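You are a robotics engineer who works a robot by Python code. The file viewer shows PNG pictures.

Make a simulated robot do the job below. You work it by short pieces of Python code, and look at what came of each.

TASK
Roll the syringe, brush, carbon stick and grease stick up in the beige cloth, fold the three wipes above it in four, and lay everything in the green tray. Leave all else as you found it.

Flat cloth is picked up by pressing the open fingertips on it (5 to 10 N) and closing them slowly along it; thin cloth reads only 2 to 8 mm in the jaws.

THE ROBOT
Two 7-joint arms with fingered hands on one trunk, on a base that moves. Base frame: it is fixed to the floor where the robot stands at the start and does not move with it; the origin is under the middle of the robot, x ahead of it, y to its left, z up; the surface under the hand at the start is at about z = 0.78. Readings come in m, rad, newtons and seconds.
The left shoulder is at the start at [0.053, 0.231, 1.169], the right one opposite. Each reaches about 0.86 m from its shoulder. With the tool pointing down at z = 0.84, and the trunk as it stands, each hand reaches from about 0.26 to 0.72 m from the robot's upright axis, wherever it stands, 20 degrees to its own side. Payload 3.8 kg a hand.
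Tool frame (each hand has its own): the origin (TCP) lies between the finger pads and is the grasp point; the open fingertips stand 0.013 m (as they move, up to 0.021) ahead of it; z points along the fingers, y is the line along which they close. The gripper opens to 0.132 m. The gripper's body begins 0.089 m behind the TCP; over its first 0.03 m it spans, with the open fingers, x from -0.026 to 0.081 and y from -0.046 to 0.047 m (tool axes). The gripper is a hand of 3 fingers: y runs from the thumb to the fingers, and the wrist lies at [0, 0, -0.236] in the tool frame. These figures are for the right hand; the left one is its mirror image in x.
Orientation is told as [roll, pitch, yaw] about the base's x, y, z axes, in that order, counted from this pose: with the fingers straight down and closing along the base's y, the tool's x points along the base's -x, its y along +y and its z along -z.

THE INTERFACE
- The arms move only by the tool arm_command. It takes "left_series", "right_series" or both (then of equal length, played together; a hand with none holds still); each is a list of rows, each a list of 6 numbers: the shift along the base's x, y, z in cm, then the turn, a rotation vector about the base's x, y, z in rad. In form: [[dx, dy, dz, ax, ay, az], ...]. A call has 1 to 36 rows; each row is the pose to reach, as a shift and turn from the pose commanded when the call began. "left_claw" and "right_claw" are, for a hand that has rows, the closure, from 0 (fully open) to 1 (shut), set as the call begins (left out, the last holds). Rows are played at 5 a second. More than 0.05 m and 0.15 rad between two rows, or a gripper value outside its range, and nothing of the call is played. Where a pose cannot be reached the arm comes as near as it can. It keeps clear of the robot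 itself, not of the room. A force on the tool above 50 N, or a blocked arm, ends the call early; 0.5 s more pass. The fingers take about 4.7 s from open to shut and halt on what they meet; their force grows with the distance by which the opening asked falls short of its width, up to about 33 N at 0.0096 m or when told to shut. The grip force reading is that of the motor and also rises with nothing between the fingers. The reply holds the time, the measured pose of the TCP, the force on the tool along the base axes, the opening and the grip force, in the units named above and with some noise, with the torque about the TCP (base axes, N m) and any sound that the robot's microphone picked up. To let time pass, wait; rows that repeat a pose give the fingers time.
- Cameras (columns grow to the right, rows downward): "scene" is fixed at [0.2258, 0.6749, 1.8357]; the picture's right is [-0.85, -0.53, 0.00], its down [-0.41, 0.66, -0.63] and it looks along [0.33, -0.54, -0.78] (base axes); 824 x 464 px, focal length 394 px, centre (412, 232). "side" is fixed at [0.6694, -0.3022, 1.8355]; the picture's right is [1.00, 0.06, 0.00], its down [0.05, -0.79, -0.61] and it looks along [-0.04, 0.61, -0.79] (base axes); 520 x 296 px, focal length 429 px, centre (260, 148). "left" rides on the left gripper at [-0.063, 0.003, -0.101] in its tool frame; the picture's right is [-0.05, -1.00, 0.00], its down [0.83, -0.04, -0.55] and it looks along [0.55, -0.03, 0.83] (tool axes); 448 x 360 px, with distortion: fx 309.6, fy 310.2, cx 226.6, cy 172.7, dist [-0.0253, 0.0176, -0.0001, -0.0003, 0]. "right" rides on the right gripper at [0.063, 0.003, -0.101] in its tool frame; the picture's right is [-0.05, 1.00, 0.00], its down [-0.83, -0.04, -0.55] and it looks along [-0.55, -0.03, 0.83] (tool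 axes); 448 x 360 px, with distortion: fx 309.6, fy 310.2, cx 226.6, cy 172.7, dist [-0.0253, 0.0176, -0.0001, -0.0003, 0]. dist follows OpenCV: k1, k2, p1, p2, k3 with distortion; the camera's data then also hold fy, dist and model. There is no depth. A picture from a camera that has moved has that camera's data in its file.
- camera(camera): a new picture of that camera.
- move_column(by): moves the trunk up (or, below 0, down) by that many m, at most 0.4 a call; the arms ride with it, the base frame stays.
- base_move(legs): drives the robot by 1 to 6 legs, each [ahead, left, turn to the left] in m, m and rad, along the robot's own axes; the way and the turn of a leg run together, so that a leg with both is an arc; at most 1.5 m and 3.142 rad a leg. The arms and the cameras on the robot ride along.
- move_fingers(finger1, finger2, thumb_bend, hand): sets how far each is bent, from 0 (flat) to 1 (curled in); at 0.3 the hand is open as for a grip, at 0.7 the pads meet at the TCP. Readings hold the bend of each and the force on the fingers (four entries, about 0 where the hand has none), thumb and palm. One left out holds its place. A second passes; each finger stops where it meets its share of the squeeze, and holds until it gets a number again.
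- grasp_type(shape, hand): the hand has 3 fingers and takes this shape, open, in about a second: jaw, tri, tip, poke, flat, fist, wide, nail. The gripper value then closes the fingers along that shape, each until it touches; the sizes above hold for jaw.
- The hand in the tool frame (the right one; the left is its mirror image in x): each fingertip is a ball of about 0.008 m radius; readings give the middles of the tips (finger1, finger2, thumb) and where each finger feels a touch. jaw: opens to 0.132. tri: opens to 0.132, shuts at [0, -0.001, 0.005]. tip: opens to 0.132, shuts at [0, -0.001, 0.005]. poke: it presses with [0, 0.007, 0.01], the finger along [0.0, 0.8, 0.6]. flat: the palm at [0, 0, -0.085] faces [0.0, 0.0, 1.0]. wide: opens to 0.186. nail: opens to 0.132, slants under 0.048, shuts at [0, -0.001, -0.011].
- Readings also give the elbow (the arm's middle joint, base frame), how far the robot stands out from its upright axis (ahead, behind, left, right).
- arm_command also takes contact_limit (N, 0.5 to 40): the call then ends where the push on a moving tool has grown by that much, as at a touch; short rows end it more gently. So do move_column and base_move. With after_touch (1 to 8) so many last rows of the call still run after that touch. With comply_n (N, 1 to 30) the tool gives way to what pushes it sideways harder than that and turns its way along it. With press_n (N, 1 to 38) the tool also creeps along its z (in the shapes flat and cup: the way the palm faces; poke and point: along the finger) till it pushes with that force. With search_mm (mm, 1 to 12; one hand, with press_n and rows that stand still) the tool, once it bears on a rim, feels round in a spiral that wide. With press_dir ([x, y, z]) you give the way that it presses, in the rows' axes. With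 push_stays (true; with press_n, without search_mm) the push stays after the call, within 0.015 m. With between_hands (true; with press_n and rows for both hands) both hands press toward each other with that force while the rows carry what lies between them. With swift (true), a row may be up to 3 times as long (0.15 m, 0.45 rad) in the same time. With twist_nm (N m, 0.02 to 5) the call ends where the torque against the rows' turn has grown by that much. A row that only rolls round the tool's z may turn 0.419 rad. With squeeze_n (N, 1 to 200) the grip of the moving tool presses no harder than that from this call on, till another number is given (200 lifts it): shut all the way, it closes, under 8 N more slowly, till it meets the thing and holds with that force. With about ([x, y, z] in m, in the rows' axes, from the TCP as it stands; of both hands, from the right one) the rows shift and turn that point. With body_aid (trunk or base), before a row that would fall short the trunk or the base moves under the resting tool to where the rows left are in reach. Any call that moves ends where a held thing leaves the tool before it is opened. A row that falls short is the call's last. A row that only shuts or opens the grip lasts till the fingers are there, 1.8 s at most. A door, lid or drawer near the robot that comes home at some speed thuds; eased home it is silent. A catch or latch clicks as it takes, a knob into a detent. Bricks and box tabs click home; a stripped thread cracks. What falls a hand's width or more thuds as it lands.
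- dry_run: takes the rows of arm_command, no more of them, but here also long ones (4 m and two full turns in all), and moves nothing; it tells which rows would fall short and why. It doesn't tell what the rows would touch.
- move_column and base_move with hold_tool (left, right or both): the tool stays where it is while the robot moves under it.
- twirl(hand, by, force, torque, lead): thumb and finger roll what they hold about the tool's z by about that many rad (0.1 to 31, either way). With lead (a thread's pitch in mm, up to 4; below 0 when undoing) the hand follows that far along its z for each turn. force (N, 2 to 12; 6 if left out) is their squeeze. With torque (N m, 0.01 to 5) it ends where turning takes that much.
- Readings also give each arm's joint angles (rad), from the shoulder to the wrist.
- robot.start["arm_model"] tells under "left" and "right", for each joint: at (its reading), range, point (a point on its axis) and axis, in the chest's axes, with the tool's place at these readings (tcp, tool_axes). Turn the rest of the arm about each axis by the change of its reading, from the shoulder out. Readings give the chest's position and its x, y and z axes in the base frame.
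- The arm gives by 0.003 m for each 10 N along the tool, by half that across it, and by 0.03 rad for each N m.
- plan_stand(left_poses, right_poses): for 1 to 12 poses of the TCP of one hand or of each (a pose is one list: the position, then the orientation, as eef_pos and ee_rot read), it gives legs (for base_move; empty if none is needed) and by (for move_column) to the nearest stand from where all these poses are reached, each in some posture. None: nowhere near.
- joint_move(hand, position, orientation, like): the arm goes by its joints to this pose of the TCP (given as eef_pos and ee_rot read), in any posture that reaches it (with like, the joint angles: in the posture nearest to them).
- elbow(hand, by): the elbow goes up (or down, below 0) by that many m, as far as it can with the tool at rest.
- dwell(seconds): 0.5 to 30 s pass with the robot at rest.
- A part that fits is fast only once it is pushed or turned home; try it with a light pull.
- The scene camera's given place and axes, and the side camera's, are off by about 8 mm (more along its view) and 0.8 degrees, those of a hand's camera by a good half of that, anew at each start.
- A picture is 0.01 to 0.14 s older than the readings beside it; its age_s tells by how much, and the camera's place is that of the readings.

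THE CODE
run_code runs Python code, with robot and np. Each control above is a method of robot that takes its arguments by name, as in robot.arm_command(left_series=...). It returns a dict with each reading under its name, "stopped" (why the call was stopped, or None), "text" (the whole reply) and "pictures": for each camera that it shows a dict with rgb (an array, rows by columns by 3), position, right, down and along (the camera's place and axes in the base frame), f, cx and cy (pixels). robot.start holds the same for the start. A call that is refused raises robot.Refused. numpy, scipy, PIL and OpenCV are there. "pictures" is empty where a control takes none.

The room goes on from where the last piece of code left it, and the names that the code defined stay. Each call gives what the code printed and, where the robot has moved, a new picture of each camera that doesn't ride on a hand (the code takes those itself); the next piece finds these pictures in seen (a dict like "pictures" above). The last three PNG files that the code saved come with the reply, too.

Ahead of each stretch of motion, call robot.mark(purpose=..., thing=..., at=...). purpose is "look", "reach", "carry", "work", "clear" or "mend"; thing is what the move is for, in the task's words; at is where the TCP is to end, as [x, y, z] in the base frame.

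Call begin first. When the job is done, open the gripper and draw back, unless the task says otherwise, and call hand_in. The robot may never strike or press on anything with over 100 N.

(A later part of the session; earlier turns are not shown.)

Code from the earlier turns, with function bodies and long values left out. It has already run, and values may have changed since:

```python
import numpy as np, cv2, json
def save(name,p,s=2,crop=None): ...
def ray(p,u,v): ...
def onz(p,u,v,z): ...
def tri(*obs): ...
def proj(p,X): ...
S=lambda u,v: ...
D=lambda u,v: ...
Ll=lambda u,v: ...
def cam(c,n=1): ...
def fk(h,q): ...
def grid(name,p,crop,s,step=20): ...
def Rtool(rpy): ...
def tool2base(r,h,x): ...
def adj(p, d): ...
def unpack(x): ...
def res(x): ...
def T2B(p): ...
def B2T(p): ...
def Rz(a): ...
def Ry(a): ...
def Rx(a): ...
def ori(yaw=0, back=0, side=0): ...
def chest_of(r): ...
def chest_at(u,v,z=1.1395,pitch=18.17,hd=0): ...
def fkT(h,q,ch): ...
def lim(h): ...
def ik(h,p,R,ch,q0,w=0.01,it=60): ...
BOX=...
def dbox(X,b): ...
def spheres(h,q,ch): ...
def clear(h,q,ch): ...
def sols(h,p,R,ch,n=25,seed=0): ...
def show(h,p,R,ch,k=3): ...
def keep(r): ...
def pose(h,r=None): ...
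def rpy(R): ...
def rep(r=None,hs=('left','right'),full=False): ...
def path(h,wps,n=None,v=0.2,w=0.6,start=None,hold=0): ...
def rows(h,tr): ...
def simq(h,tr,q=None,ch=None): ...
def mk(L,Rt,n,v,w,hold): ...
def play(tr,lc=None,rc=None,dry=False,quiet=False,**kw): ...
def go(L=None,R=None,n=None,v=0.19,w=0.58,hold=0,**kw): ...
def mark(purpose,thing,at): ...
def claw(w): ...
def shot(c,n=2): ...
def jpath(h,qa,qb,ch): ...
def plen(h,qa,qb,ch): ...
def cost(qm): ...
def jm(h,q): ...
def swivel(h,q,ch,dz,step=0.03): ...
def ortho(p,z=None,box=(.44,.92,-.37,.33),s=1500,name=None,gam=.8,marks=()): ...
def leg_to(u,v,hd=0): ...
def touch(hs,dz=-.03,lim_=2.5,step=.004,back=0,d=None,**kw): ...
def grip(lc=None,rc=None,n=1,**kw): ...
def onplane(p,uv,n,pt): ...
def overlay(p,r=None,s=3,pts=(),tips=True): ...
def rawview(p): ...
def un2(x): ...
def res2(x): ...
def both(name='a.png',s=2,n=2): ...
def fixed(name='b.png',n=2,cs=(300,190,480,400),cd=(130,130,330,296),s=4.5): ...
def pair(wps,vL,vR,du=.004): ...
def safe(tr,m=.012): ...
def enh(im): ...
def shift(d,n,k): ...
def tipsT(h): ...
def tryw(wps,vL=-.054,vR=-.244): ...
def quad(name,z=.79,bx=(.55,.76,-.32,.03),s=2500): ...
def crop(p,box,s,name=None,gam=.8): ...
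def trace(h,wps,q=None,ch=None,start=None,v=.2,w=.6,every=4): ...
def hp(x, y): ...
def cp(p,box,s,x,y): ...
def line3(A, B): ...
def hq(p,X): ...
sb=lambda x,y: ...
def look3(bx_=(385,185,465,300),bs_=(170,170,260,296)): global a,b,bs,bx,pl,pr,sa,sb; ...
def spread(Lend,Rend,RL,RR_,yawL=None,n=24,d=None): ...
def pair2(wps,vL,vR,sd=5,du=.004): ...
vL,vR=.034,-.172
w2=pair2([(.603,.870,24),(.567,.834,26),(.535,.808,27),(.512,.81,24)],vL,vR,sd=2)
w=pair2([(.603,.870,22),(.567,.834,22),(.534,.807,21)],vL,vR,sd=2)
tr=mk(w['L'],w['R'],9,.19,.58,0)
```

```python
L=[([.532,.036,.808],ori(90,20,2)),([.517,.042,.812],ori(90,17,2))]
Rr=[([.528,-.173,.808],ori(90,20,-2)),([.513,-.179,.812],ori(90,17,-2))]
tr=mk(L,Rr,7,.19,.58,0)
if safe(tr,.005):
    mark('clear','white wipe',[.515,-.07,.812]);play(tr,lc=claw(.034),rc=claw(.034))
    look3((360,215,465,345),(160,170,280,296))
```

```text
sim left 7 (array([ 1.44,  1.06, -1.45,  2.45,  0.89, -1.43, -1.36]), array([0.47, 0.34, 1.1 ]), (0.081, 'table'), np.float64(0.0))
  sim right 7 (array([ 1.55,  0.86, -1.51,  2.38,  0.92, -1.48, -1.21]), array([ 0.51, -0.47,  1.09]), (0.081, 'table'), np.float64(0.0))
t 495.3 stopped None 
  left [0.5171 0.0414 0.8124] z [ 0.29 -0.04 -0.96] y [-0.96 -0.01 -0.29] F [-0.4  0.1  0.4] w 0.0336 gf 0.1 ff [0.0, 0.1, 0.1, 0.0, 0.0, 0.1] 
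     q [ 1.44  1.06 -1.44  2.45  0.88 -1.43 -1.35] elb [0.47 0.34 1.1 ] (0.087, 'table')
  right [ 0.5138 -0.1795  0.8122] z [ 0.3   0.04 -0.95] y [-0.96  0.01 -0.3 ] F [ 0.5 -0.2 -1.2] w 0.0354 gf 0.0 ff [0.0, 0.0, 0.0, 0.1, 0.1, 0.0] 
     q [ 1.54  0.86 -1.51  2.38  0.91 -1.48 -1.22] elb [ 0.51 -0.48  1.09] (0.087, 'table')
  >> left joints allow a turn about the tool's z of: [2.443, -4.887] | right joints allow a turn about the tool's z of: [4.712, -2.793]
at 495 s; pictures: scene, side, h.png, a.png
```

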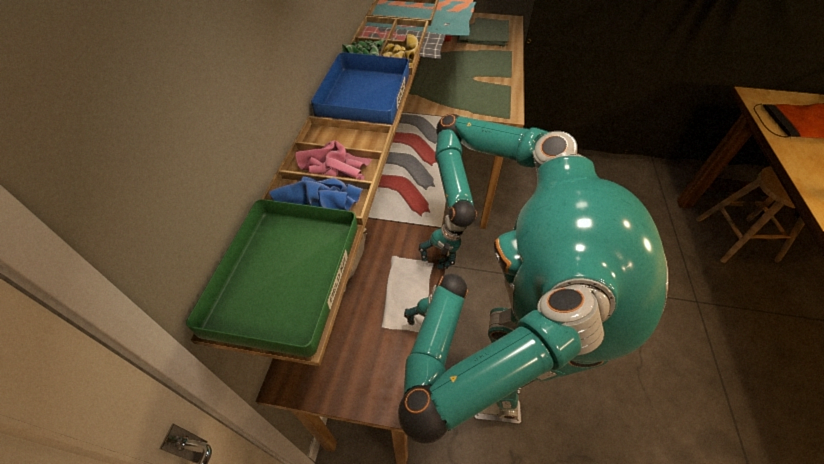

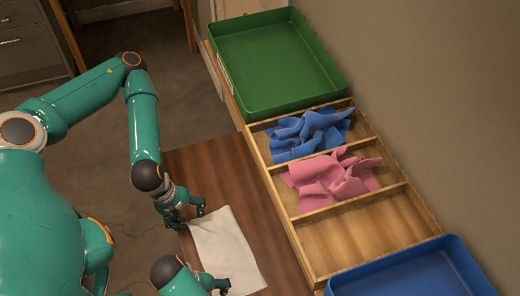

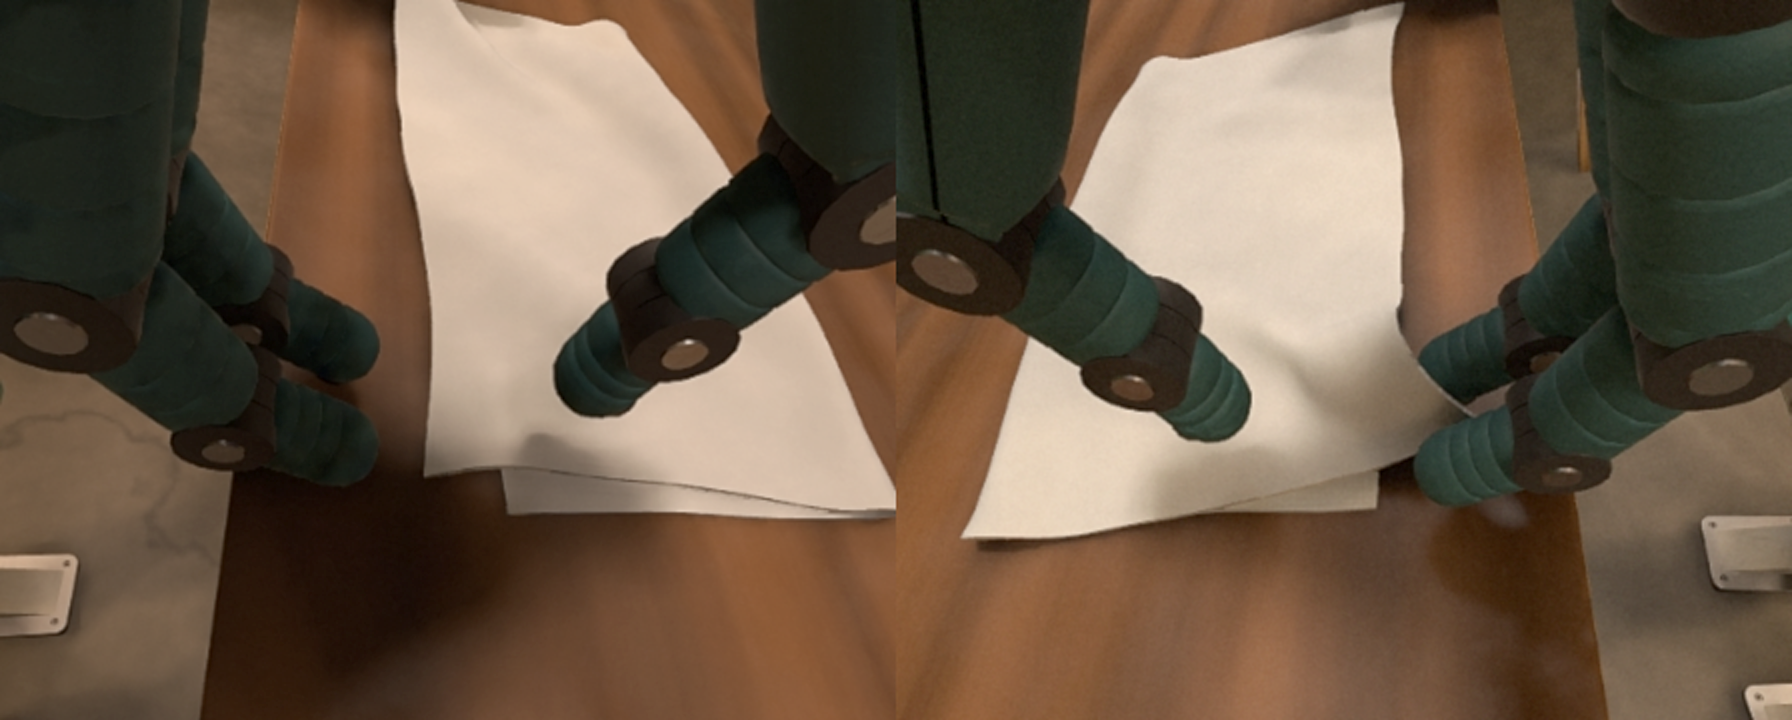

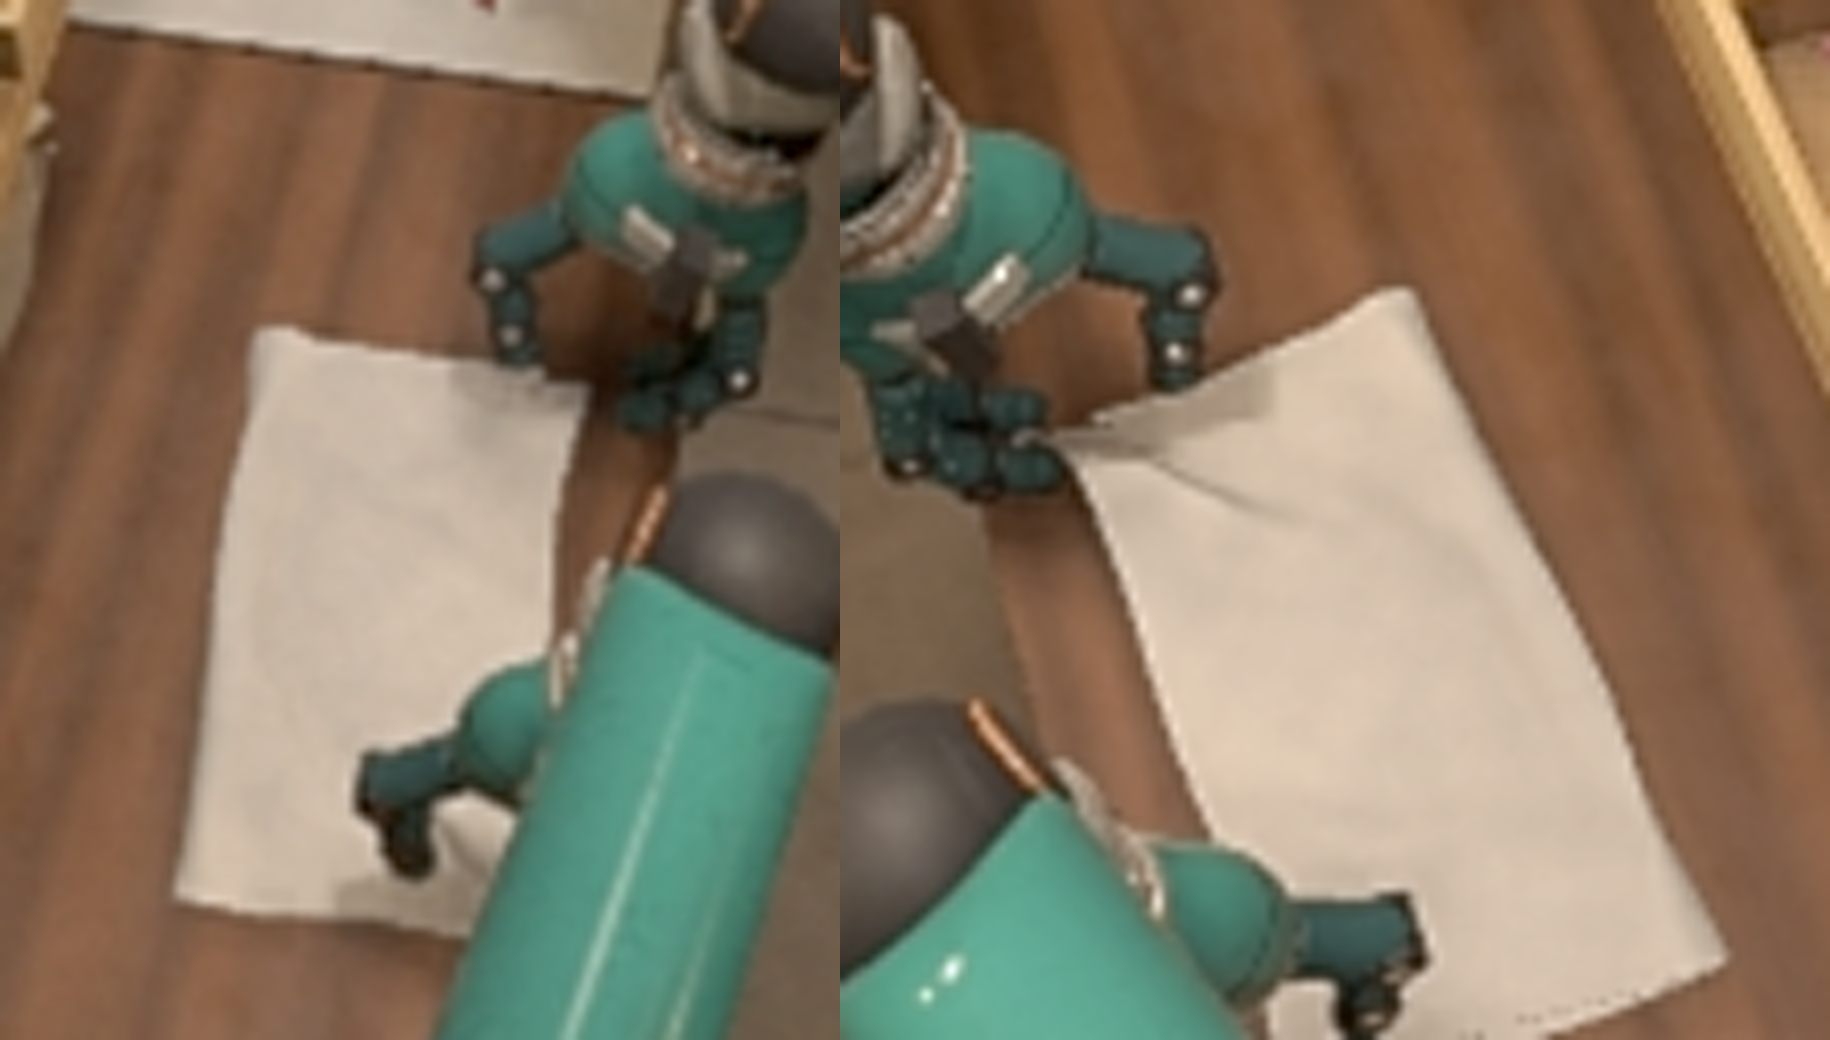

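```python
L=[([.517,.043,.818],ori(90,15,2)),([.518,.046,.845],ori(96,12,2))]
Rr=[([.515,-.19,.83],ori(90,16,-3)),([.53,-.25,.90],ori(90,14,-10))]
tr=mk(L,Rr,7,.19,.58,0)
if safe(tr,.005):
    mark('clear','white wipe',[.518,.046,.845]);play(tr,lc=claw(.062))
    look3((360,215,465,345),(160,170,280,296))
```

```text
sim left 7 (array([ 1.5 ,  1.12, -1.36,  2.43,  1.12, -1.42, -1.34]), array([0.47, 0.35, 1.12]), (0.094, 'table'), np.float64(0.0002))
  sim right 7 (array([ 1.61,  1.34, -1.32,  2.49,  1.27, -1.22, -1.53]), array([ 0.43, -0.58,  1.18]), (0.101, 'shelf'), np.float64(0.0))
t 497.1 stopped None 
  left [0.5185 0.0462 0.8446] z [ 0.2  -0.03 -0.98] y [-0.97 -0.11 -0.2 ] F [-0.1 -0.1  0.1] w 0.0612 gf 0.0 ff [0.1, 0.0, 0.1, 0.1, 0.0, 0.0] 
     q [ 1.5   1.11 -1.36  2.43  1.13 -1.43 -1.35] elb [0.47 0.35 1.12] (0.122, 'table')
  right [ 0.5297 -0.2499  0.9004] z [ 0.24  0.17 -0.96] y [-0.97  0.04 -0.24] F [ 0.7 -0.1 -1.1] w 0.0354 gf 0.1 ff [0.0, 0.0, 0.0, 0.1, 0.0, 0.1] 
     q [ 1.6   1.34 -1.31  2.49  1.27 -1.23 -1.53] elb [ 0.43 -0.58  1.18] (0.138, 'shelf')
  >> left joints allow a turn about the tool's z of: [1.745, -4.712] | right joints allow a turn about the tool's z of: [4.712, -1.396]
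at 497 s; pictures: scene, side, h.png, a.png
```

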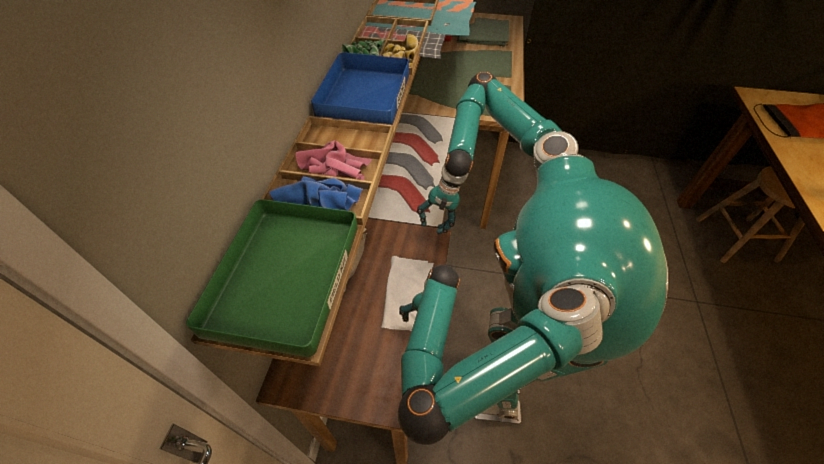

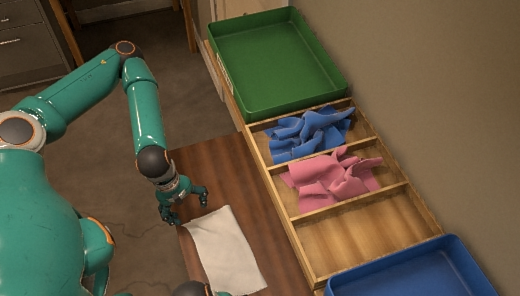

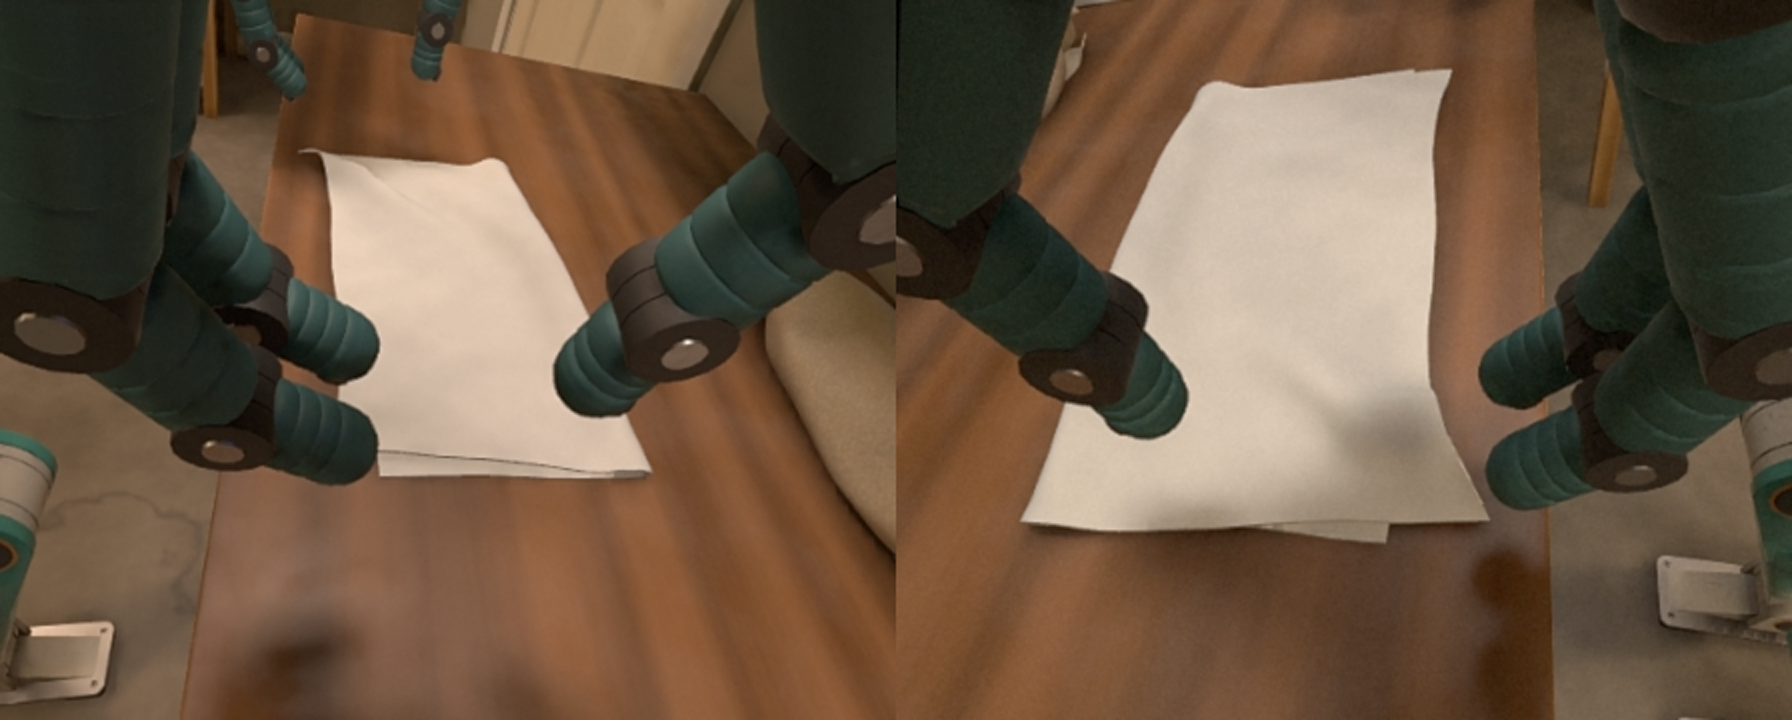

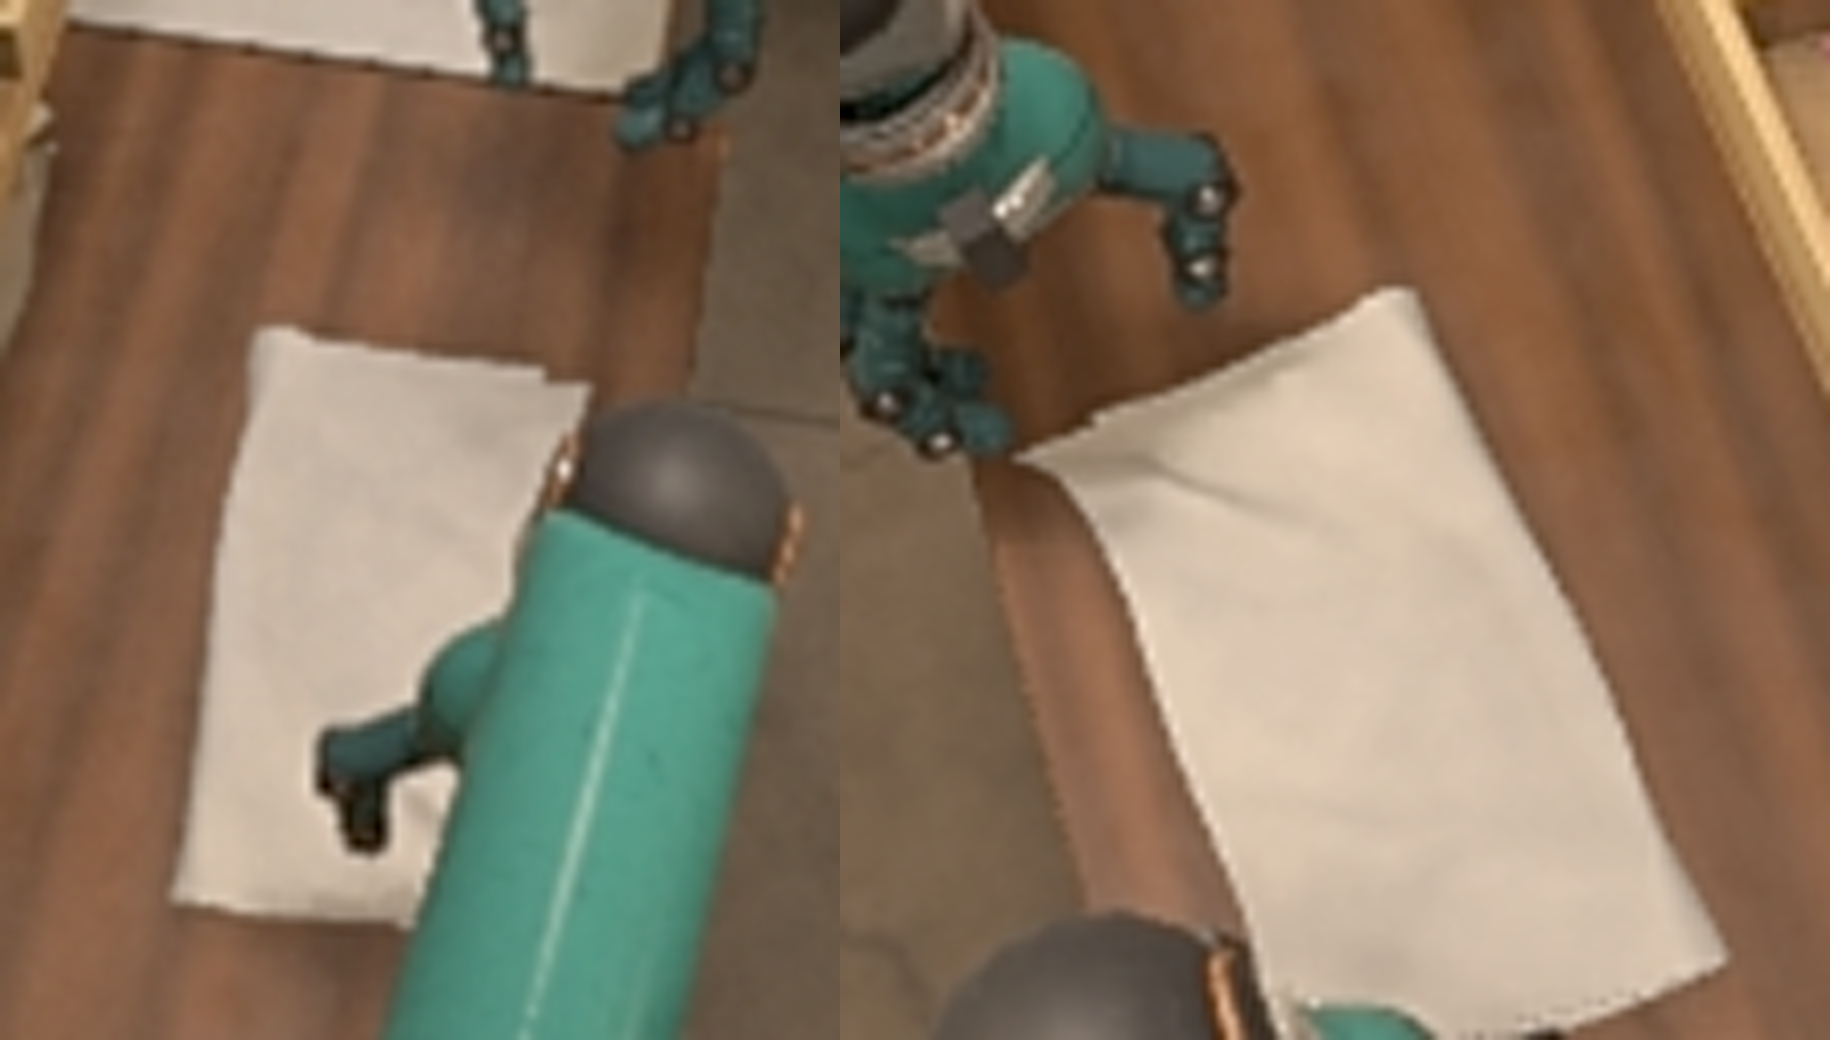

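```python
for nm,o,z in [('farL',hp(1021,521),.792),('farR',hp(1205,84),.792),('topL',hp(1489,521),.792),('botL',hp(1386,542),.785),('topR',hp(1452,70),.786),('botR',hp(1415,69),.785),('nearmid',hp(1436,215),.787),('farmid',hp(1125,235),.79),('R farR',hp(652,471),.79),('R botR',hp(379,476),.785),('R farL',hp(503,162),.792)]:
    print(nm,np.round(onz(*o,z),4))
print(tri(hp(1489,521),hp(299,151),sb(1013,460)))
print(BOX)
```

```text
farL [0.6249 0.0593 0.792 ]
farR [ 0.6421 -0.187   0.792 ]
topL [0.4886 0.0478 0.792 ]
botL [0.5154 0.053  0.785 ]
topR [ 0.512 -0.185  0.786]
botR [ 0.5307 -0.1917  0.785 ]
nearmid [ 0.5117 -0.0769  0.787 ]
farmid [ 0.6436 -0.0704  0.79  ]
R farR [ 0.6501 -0.1906  0.79  ]
R botR [ 0.5322 -0.1958  0.785 ]
R farL [0.6272 0.0644 0.792 ]
(array([0.4882, 0.0437, 0.7849]), [0.0011713903761546476, 0.0017355086288251725, 0.0024148099626898805])
{'shelf': ([0.66, -2, 1.135], [0.92, 0.315, 1.186]), 'tray': ([0.668, 0, 1.16], [0.9, 0.312, 1.217]), 'btray': ([0.668, -0.66, 1.16], [0.9, -0.35, 1.217]), 'wall': ([0.902, -3, 0], [2, 3, 3]), 'table': ([0.473, -1.2, 0.7], [0.92, 0.308, 0.782])}
at 497 s; pictures: none, as the robot has not moved
```

```python
Pm=np.array([.579,-.067,.802])
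tr=mk([([.555,-.02,.855],ori(145,6,0)),(Pm+[0,0,.03],ori(182,0,0)),(Pm,ori(184,0,0))],None,18,.19,.58,0)
if safe(tr,.005):
    mark('reach','white wipe',Pm);play(tr)
    r=keep(robot.arm_command(left_series=[[0]*6]*3,press_n=6));rep(r,['left'])
    look3((360,215,465,345),(160,170,280,296))
```

```text
sim left 18 (array([ 1.47,  0.64, -1.24,  1.82,  1.27, -1.55, -0.04]), array([0.52, 0.23, 1.05]), (0.059, 'shelf'), np.float64(0.0001))
t 501.0 stopped None 
  left [ 0.5789 -0.0674  0.8021] z [ 0.  0. -1.] y [ 0.07 -1.   -0.  ] F [-0.3 -0.2  0.4] w 0.0612 gf 0.1 ff [0.0, 0.0, 0.0, 0.0, 0.1, 0.0] 
     q [ 1.48  0.64 -1.24  1.82  1.27 -1.56 -0.04] elb [0.52 0.23 1.05] (0.081, 'shelf')
  >> left joints allow a turn about the tool's z of: [2.967, -3.142]
t 501.9 stopped None 
  left [ 0.579  -0.0671  0.7969] z [ 0.  0. -1.] y [ 0.07 -1.   -0.  ] F [-0.1  0.   3.2] w 0.0609 gf 0.0 ff [0.0, 0.0, 0.1, 0.1, 0.0, 0.0] 
     q [ 1.47  0.64 -1.25  1.82  1.26 -1.55 -0.04] elb [0.52 0.22 1.05] (0.077, 'table')
  >> left joints allow a turn about the tool's z of: [2.967, -3.316]
at 502 s; pictures: scene, side, h.png, a.png
```

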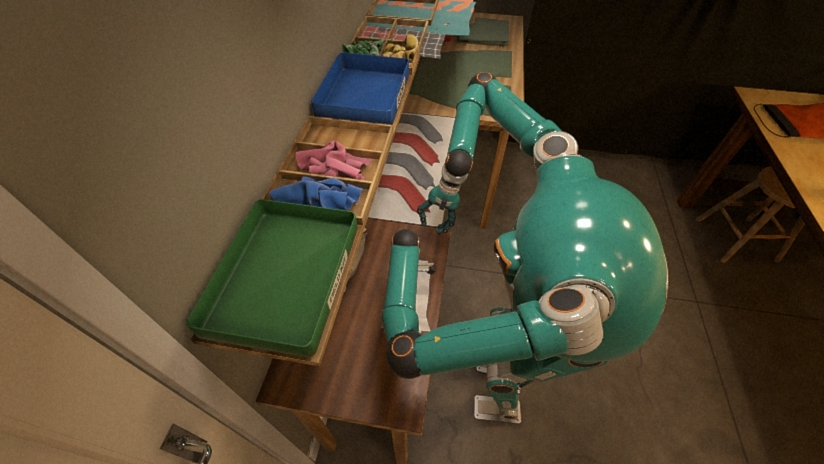

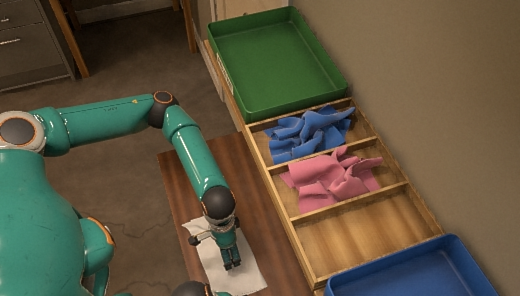

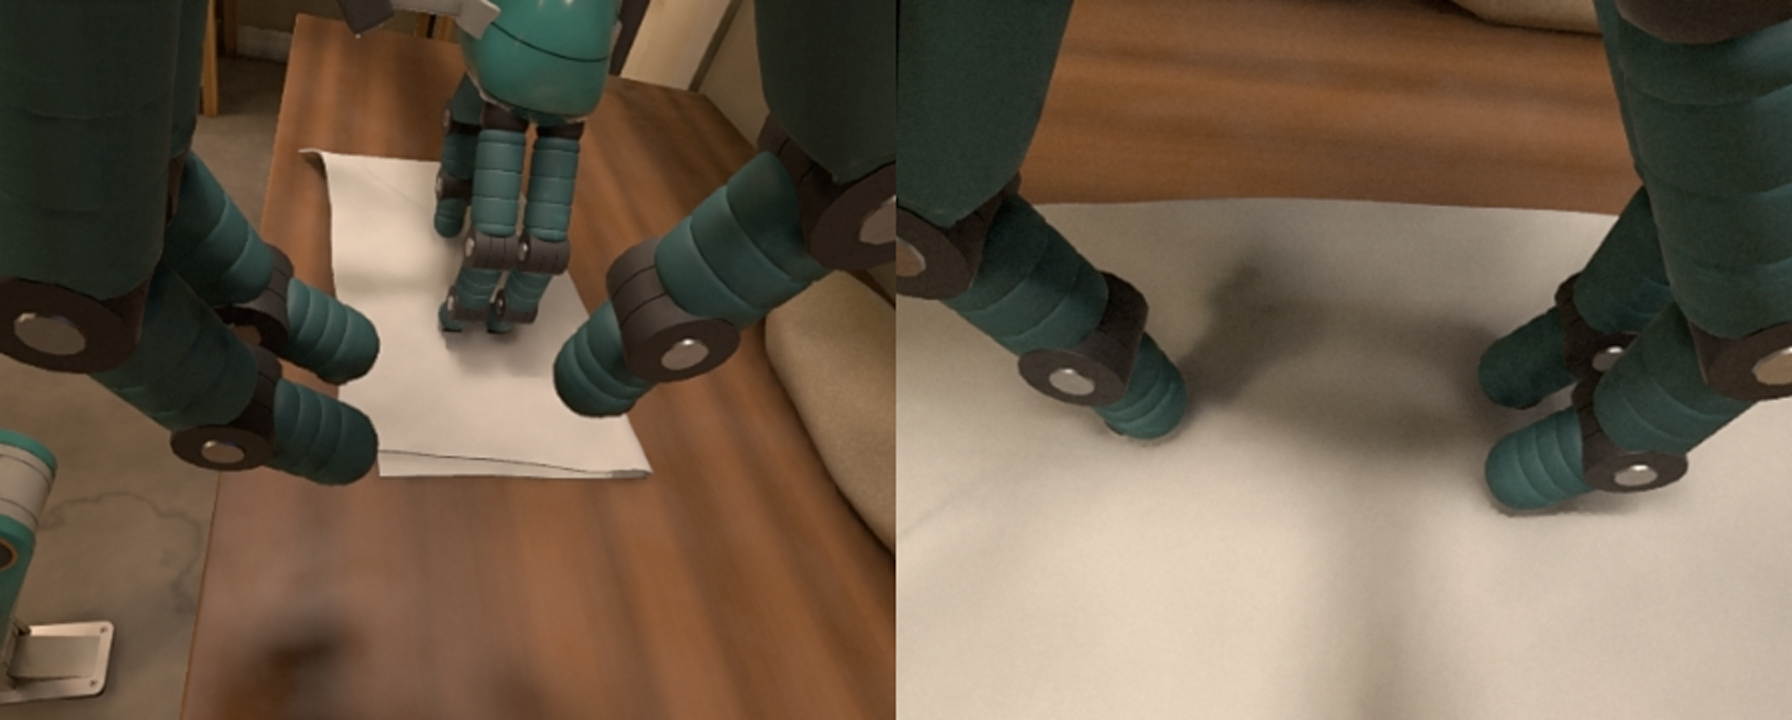

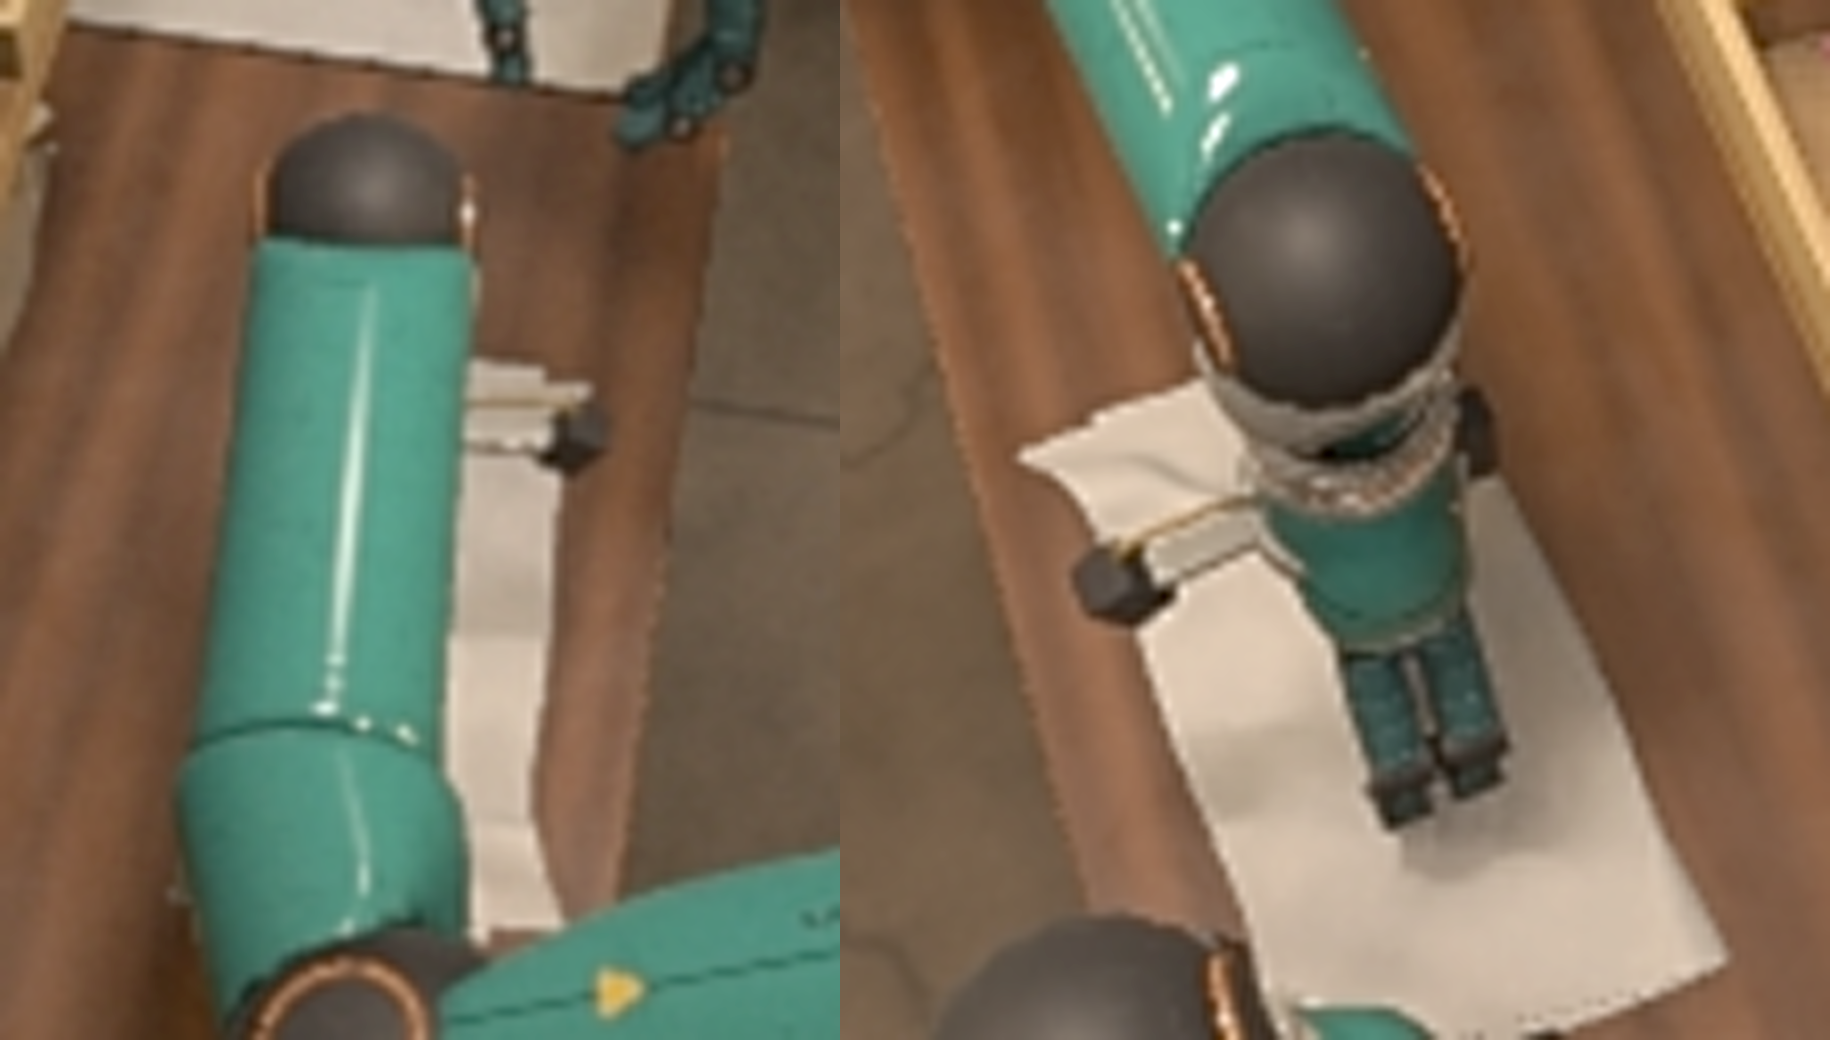

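```python
mark('work','white wipe',[.579,-.067,.796])
r=keep(robot.arm_command(left_series=[[0]*6]*2,press_n=6));rep(r,['left'])
r=keep(robot.arm_command(left_series=[[0]*6]*12,press_n=6,left_claw=1.,squeeze_n=20));rep(r,['left'])
look3((360,215,465,345),(160,170,280,296))
```

```text
t 502.4 stopped None 
  left [ 0.5791 -0.0672  0.7966] z [ 0.01 -0.   -1.  ] y [ 0.07 -1.    0.  ] F [-0.7  0.6  4.8] w 0.0609 gf 0.1 ff [0.0, 0.0, 0.1, 0.0, 0.0, 0.0] 
     q [ 1.47  0.64 -1.24  1.82  1.26 -1.54 -0.04] elb [0.52 0.23 1.05] (0.077, 'table')
  >> left joints allow a turn about the tool's z of: [2.967, -3.316]
t 508.7 stopped None 
  left [ 0.5793 -0.0674  0.7964] z [ 0.01  0.   -1.  ] y [ 0.07 -1.   -0.  ] F [-0.1  0.7  7.5] w 0.0014 gf 20.3 ff [0.0, 0.1, 0.1, 0.1, 0.0, 0.0] 
     q [ 1.47  0.64 -1.25  1.81  1.26 -1.55 -0.04] elb [0.52 0.22 1.05] (0.077, 'table')
  >> left joints allow a turn about the tool's z of: [2.967, -3.316]
at 509 s; pictures: scene, side, h.png, a.png
```

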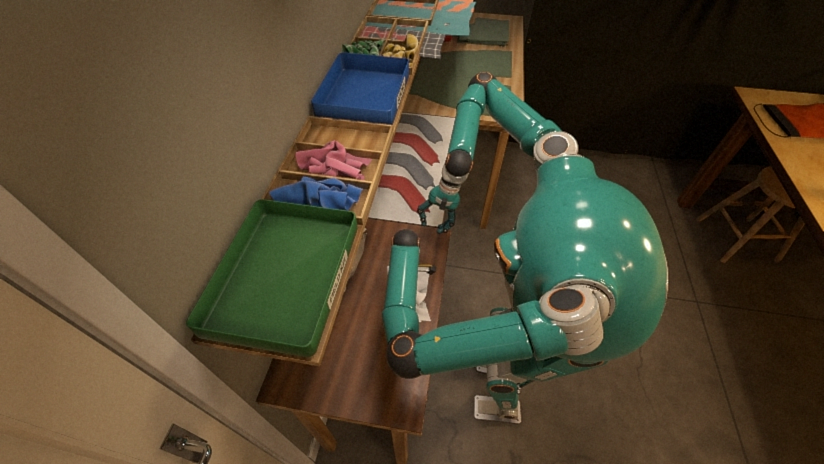

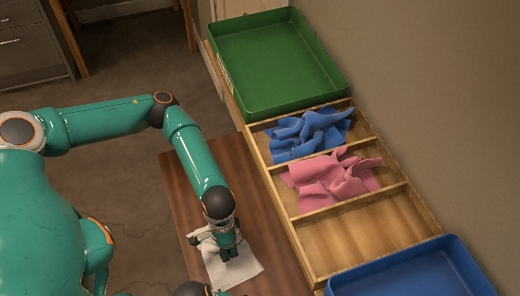

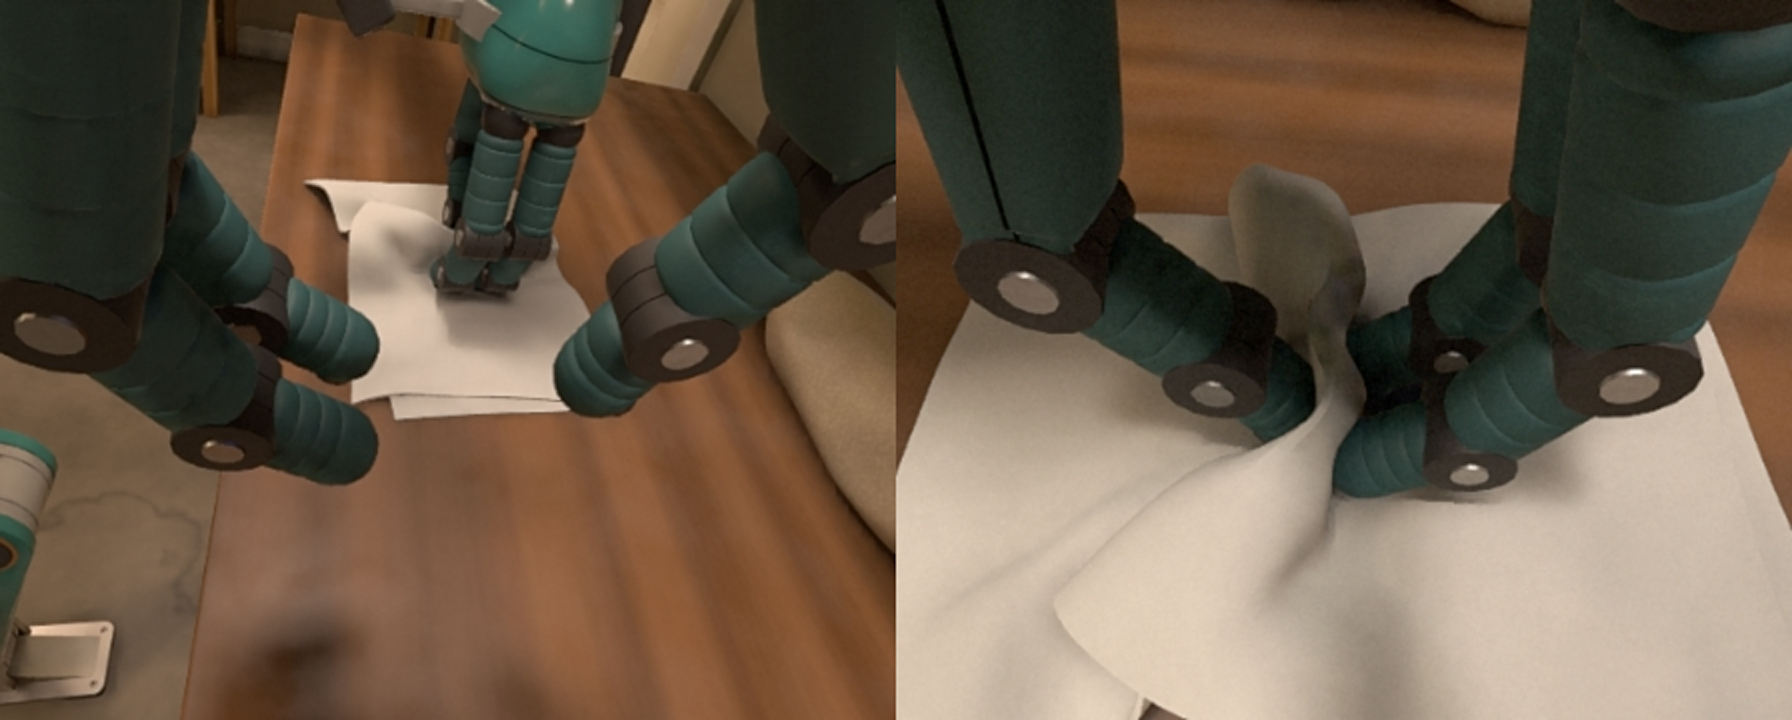

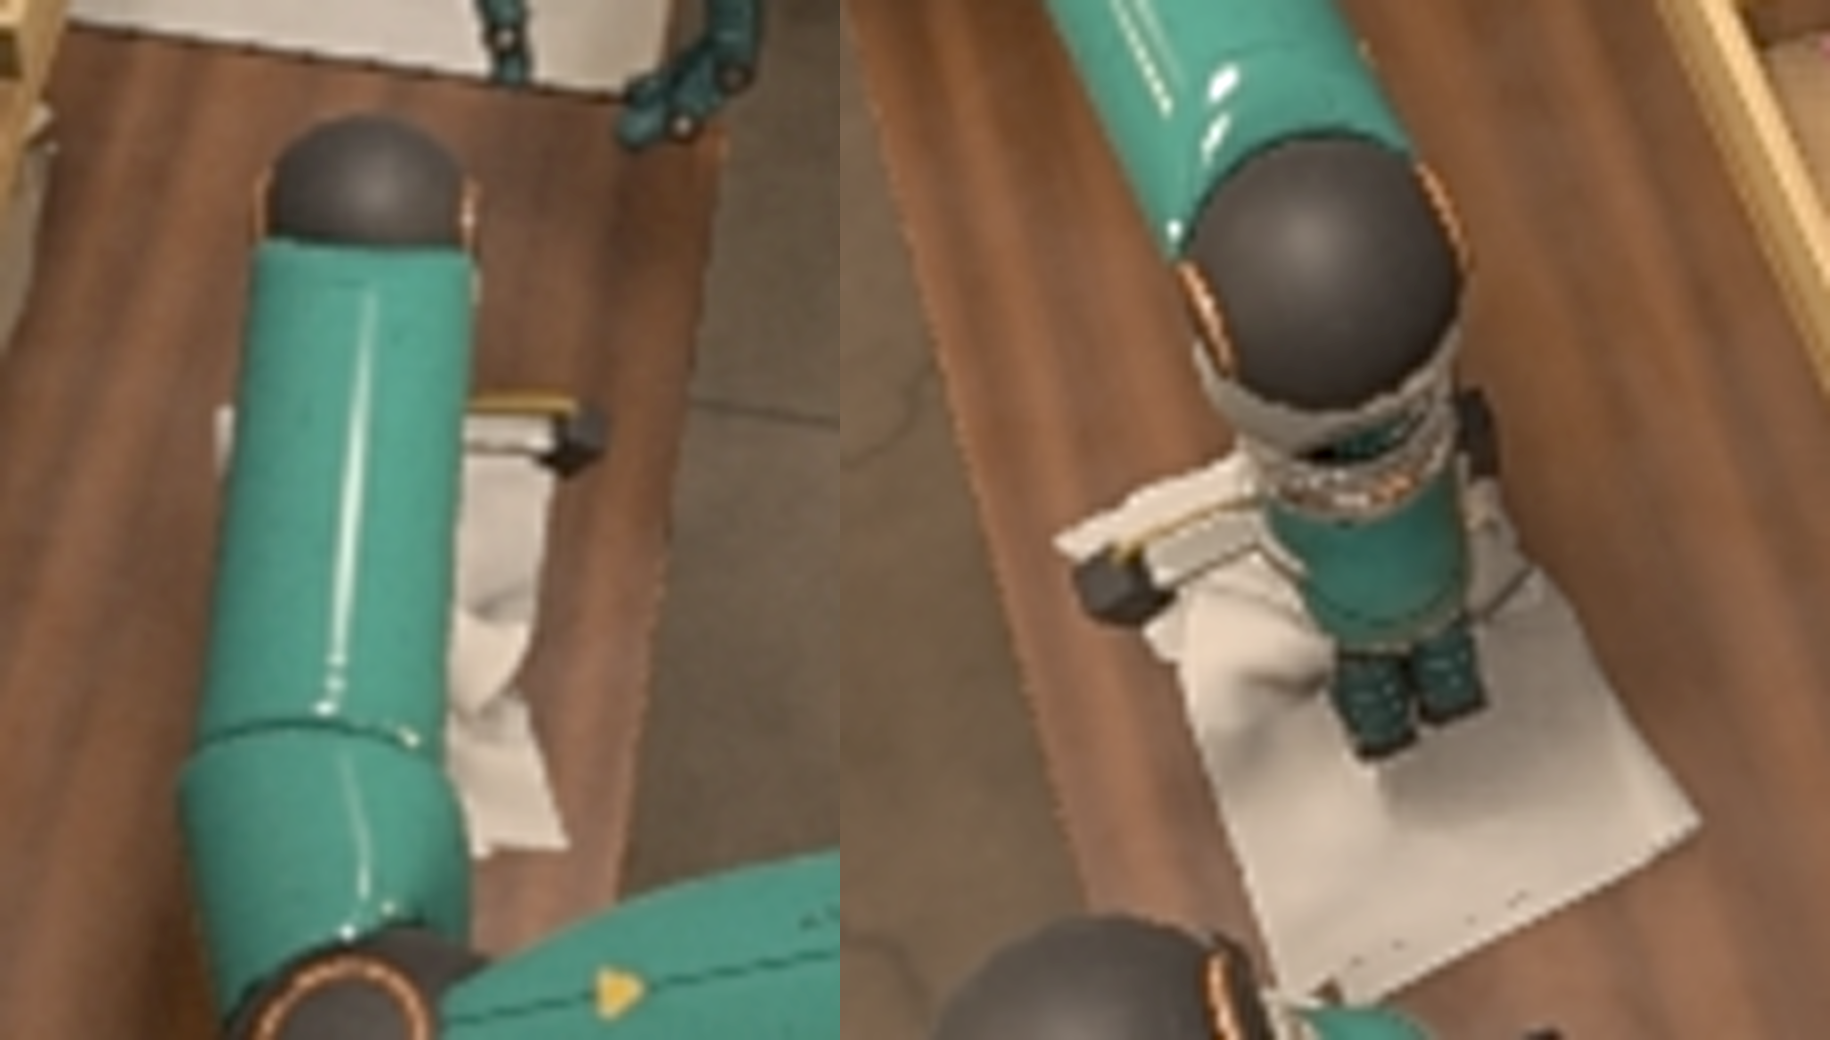

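```python
tr=mk([([.579,-.067,.83],ori(184,0,0)),([.572,-.067,.93],ori(184,3,0))],None,10,.19,.58,0)
if safe(tr,.005):
    mark('work','white wipe',[.572,-.067,.93]);play(tr)
```

```text
sim left 10 (array([ 1.66,  0.71, -1.08,  1.95,  1.48, -1.73,  0.07]), array([0.53, 0.23, 1.12]), (0.046, 'shelf'), np.float64(0.0))
t 511.0 stopped None 
  left [ 0.5717 -0.0662  0.9279] z [ 0.04  0.   -1.  ] y [ 0.08 -1.    0.  ] F [-0.3  0.   0.1] w 0.0012 gf 19.5 ff [0.0, 0.1, 0.0, 0.1, 0.0, 0.0] 
     q [ 1.65  0.7  -1.08  1.95  1.47 -1.74  0.07] elb [0.53 0.23 1.12] (0.051, 'shelf')
  >> left joints allow a turn about the tool's z of: [2.967, -2.967]
at 511 s; pictures: scene, side
```

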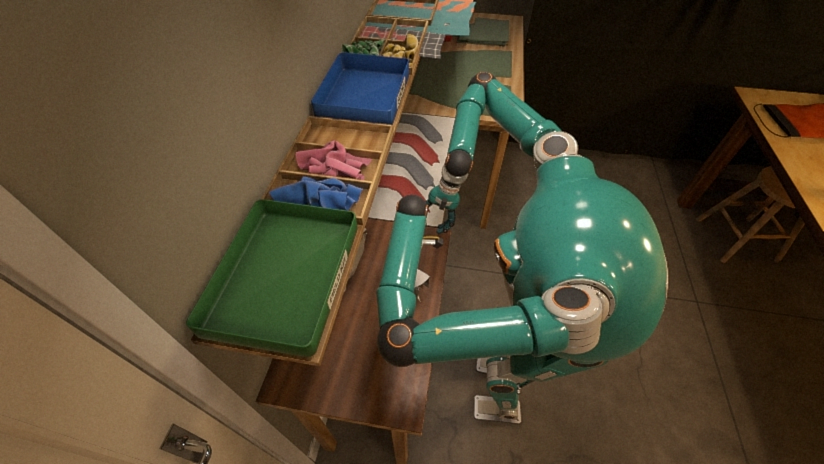

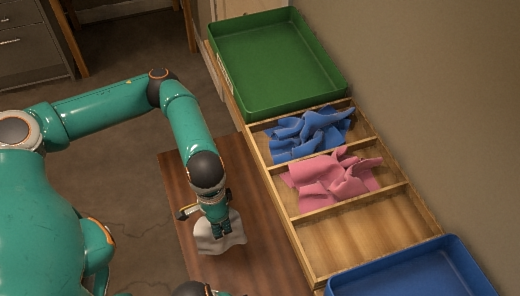

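```python
look3((360,215,465,345),(160,170,280,296))
```

```text
at 513 s; pictures: h.png, a.png
```

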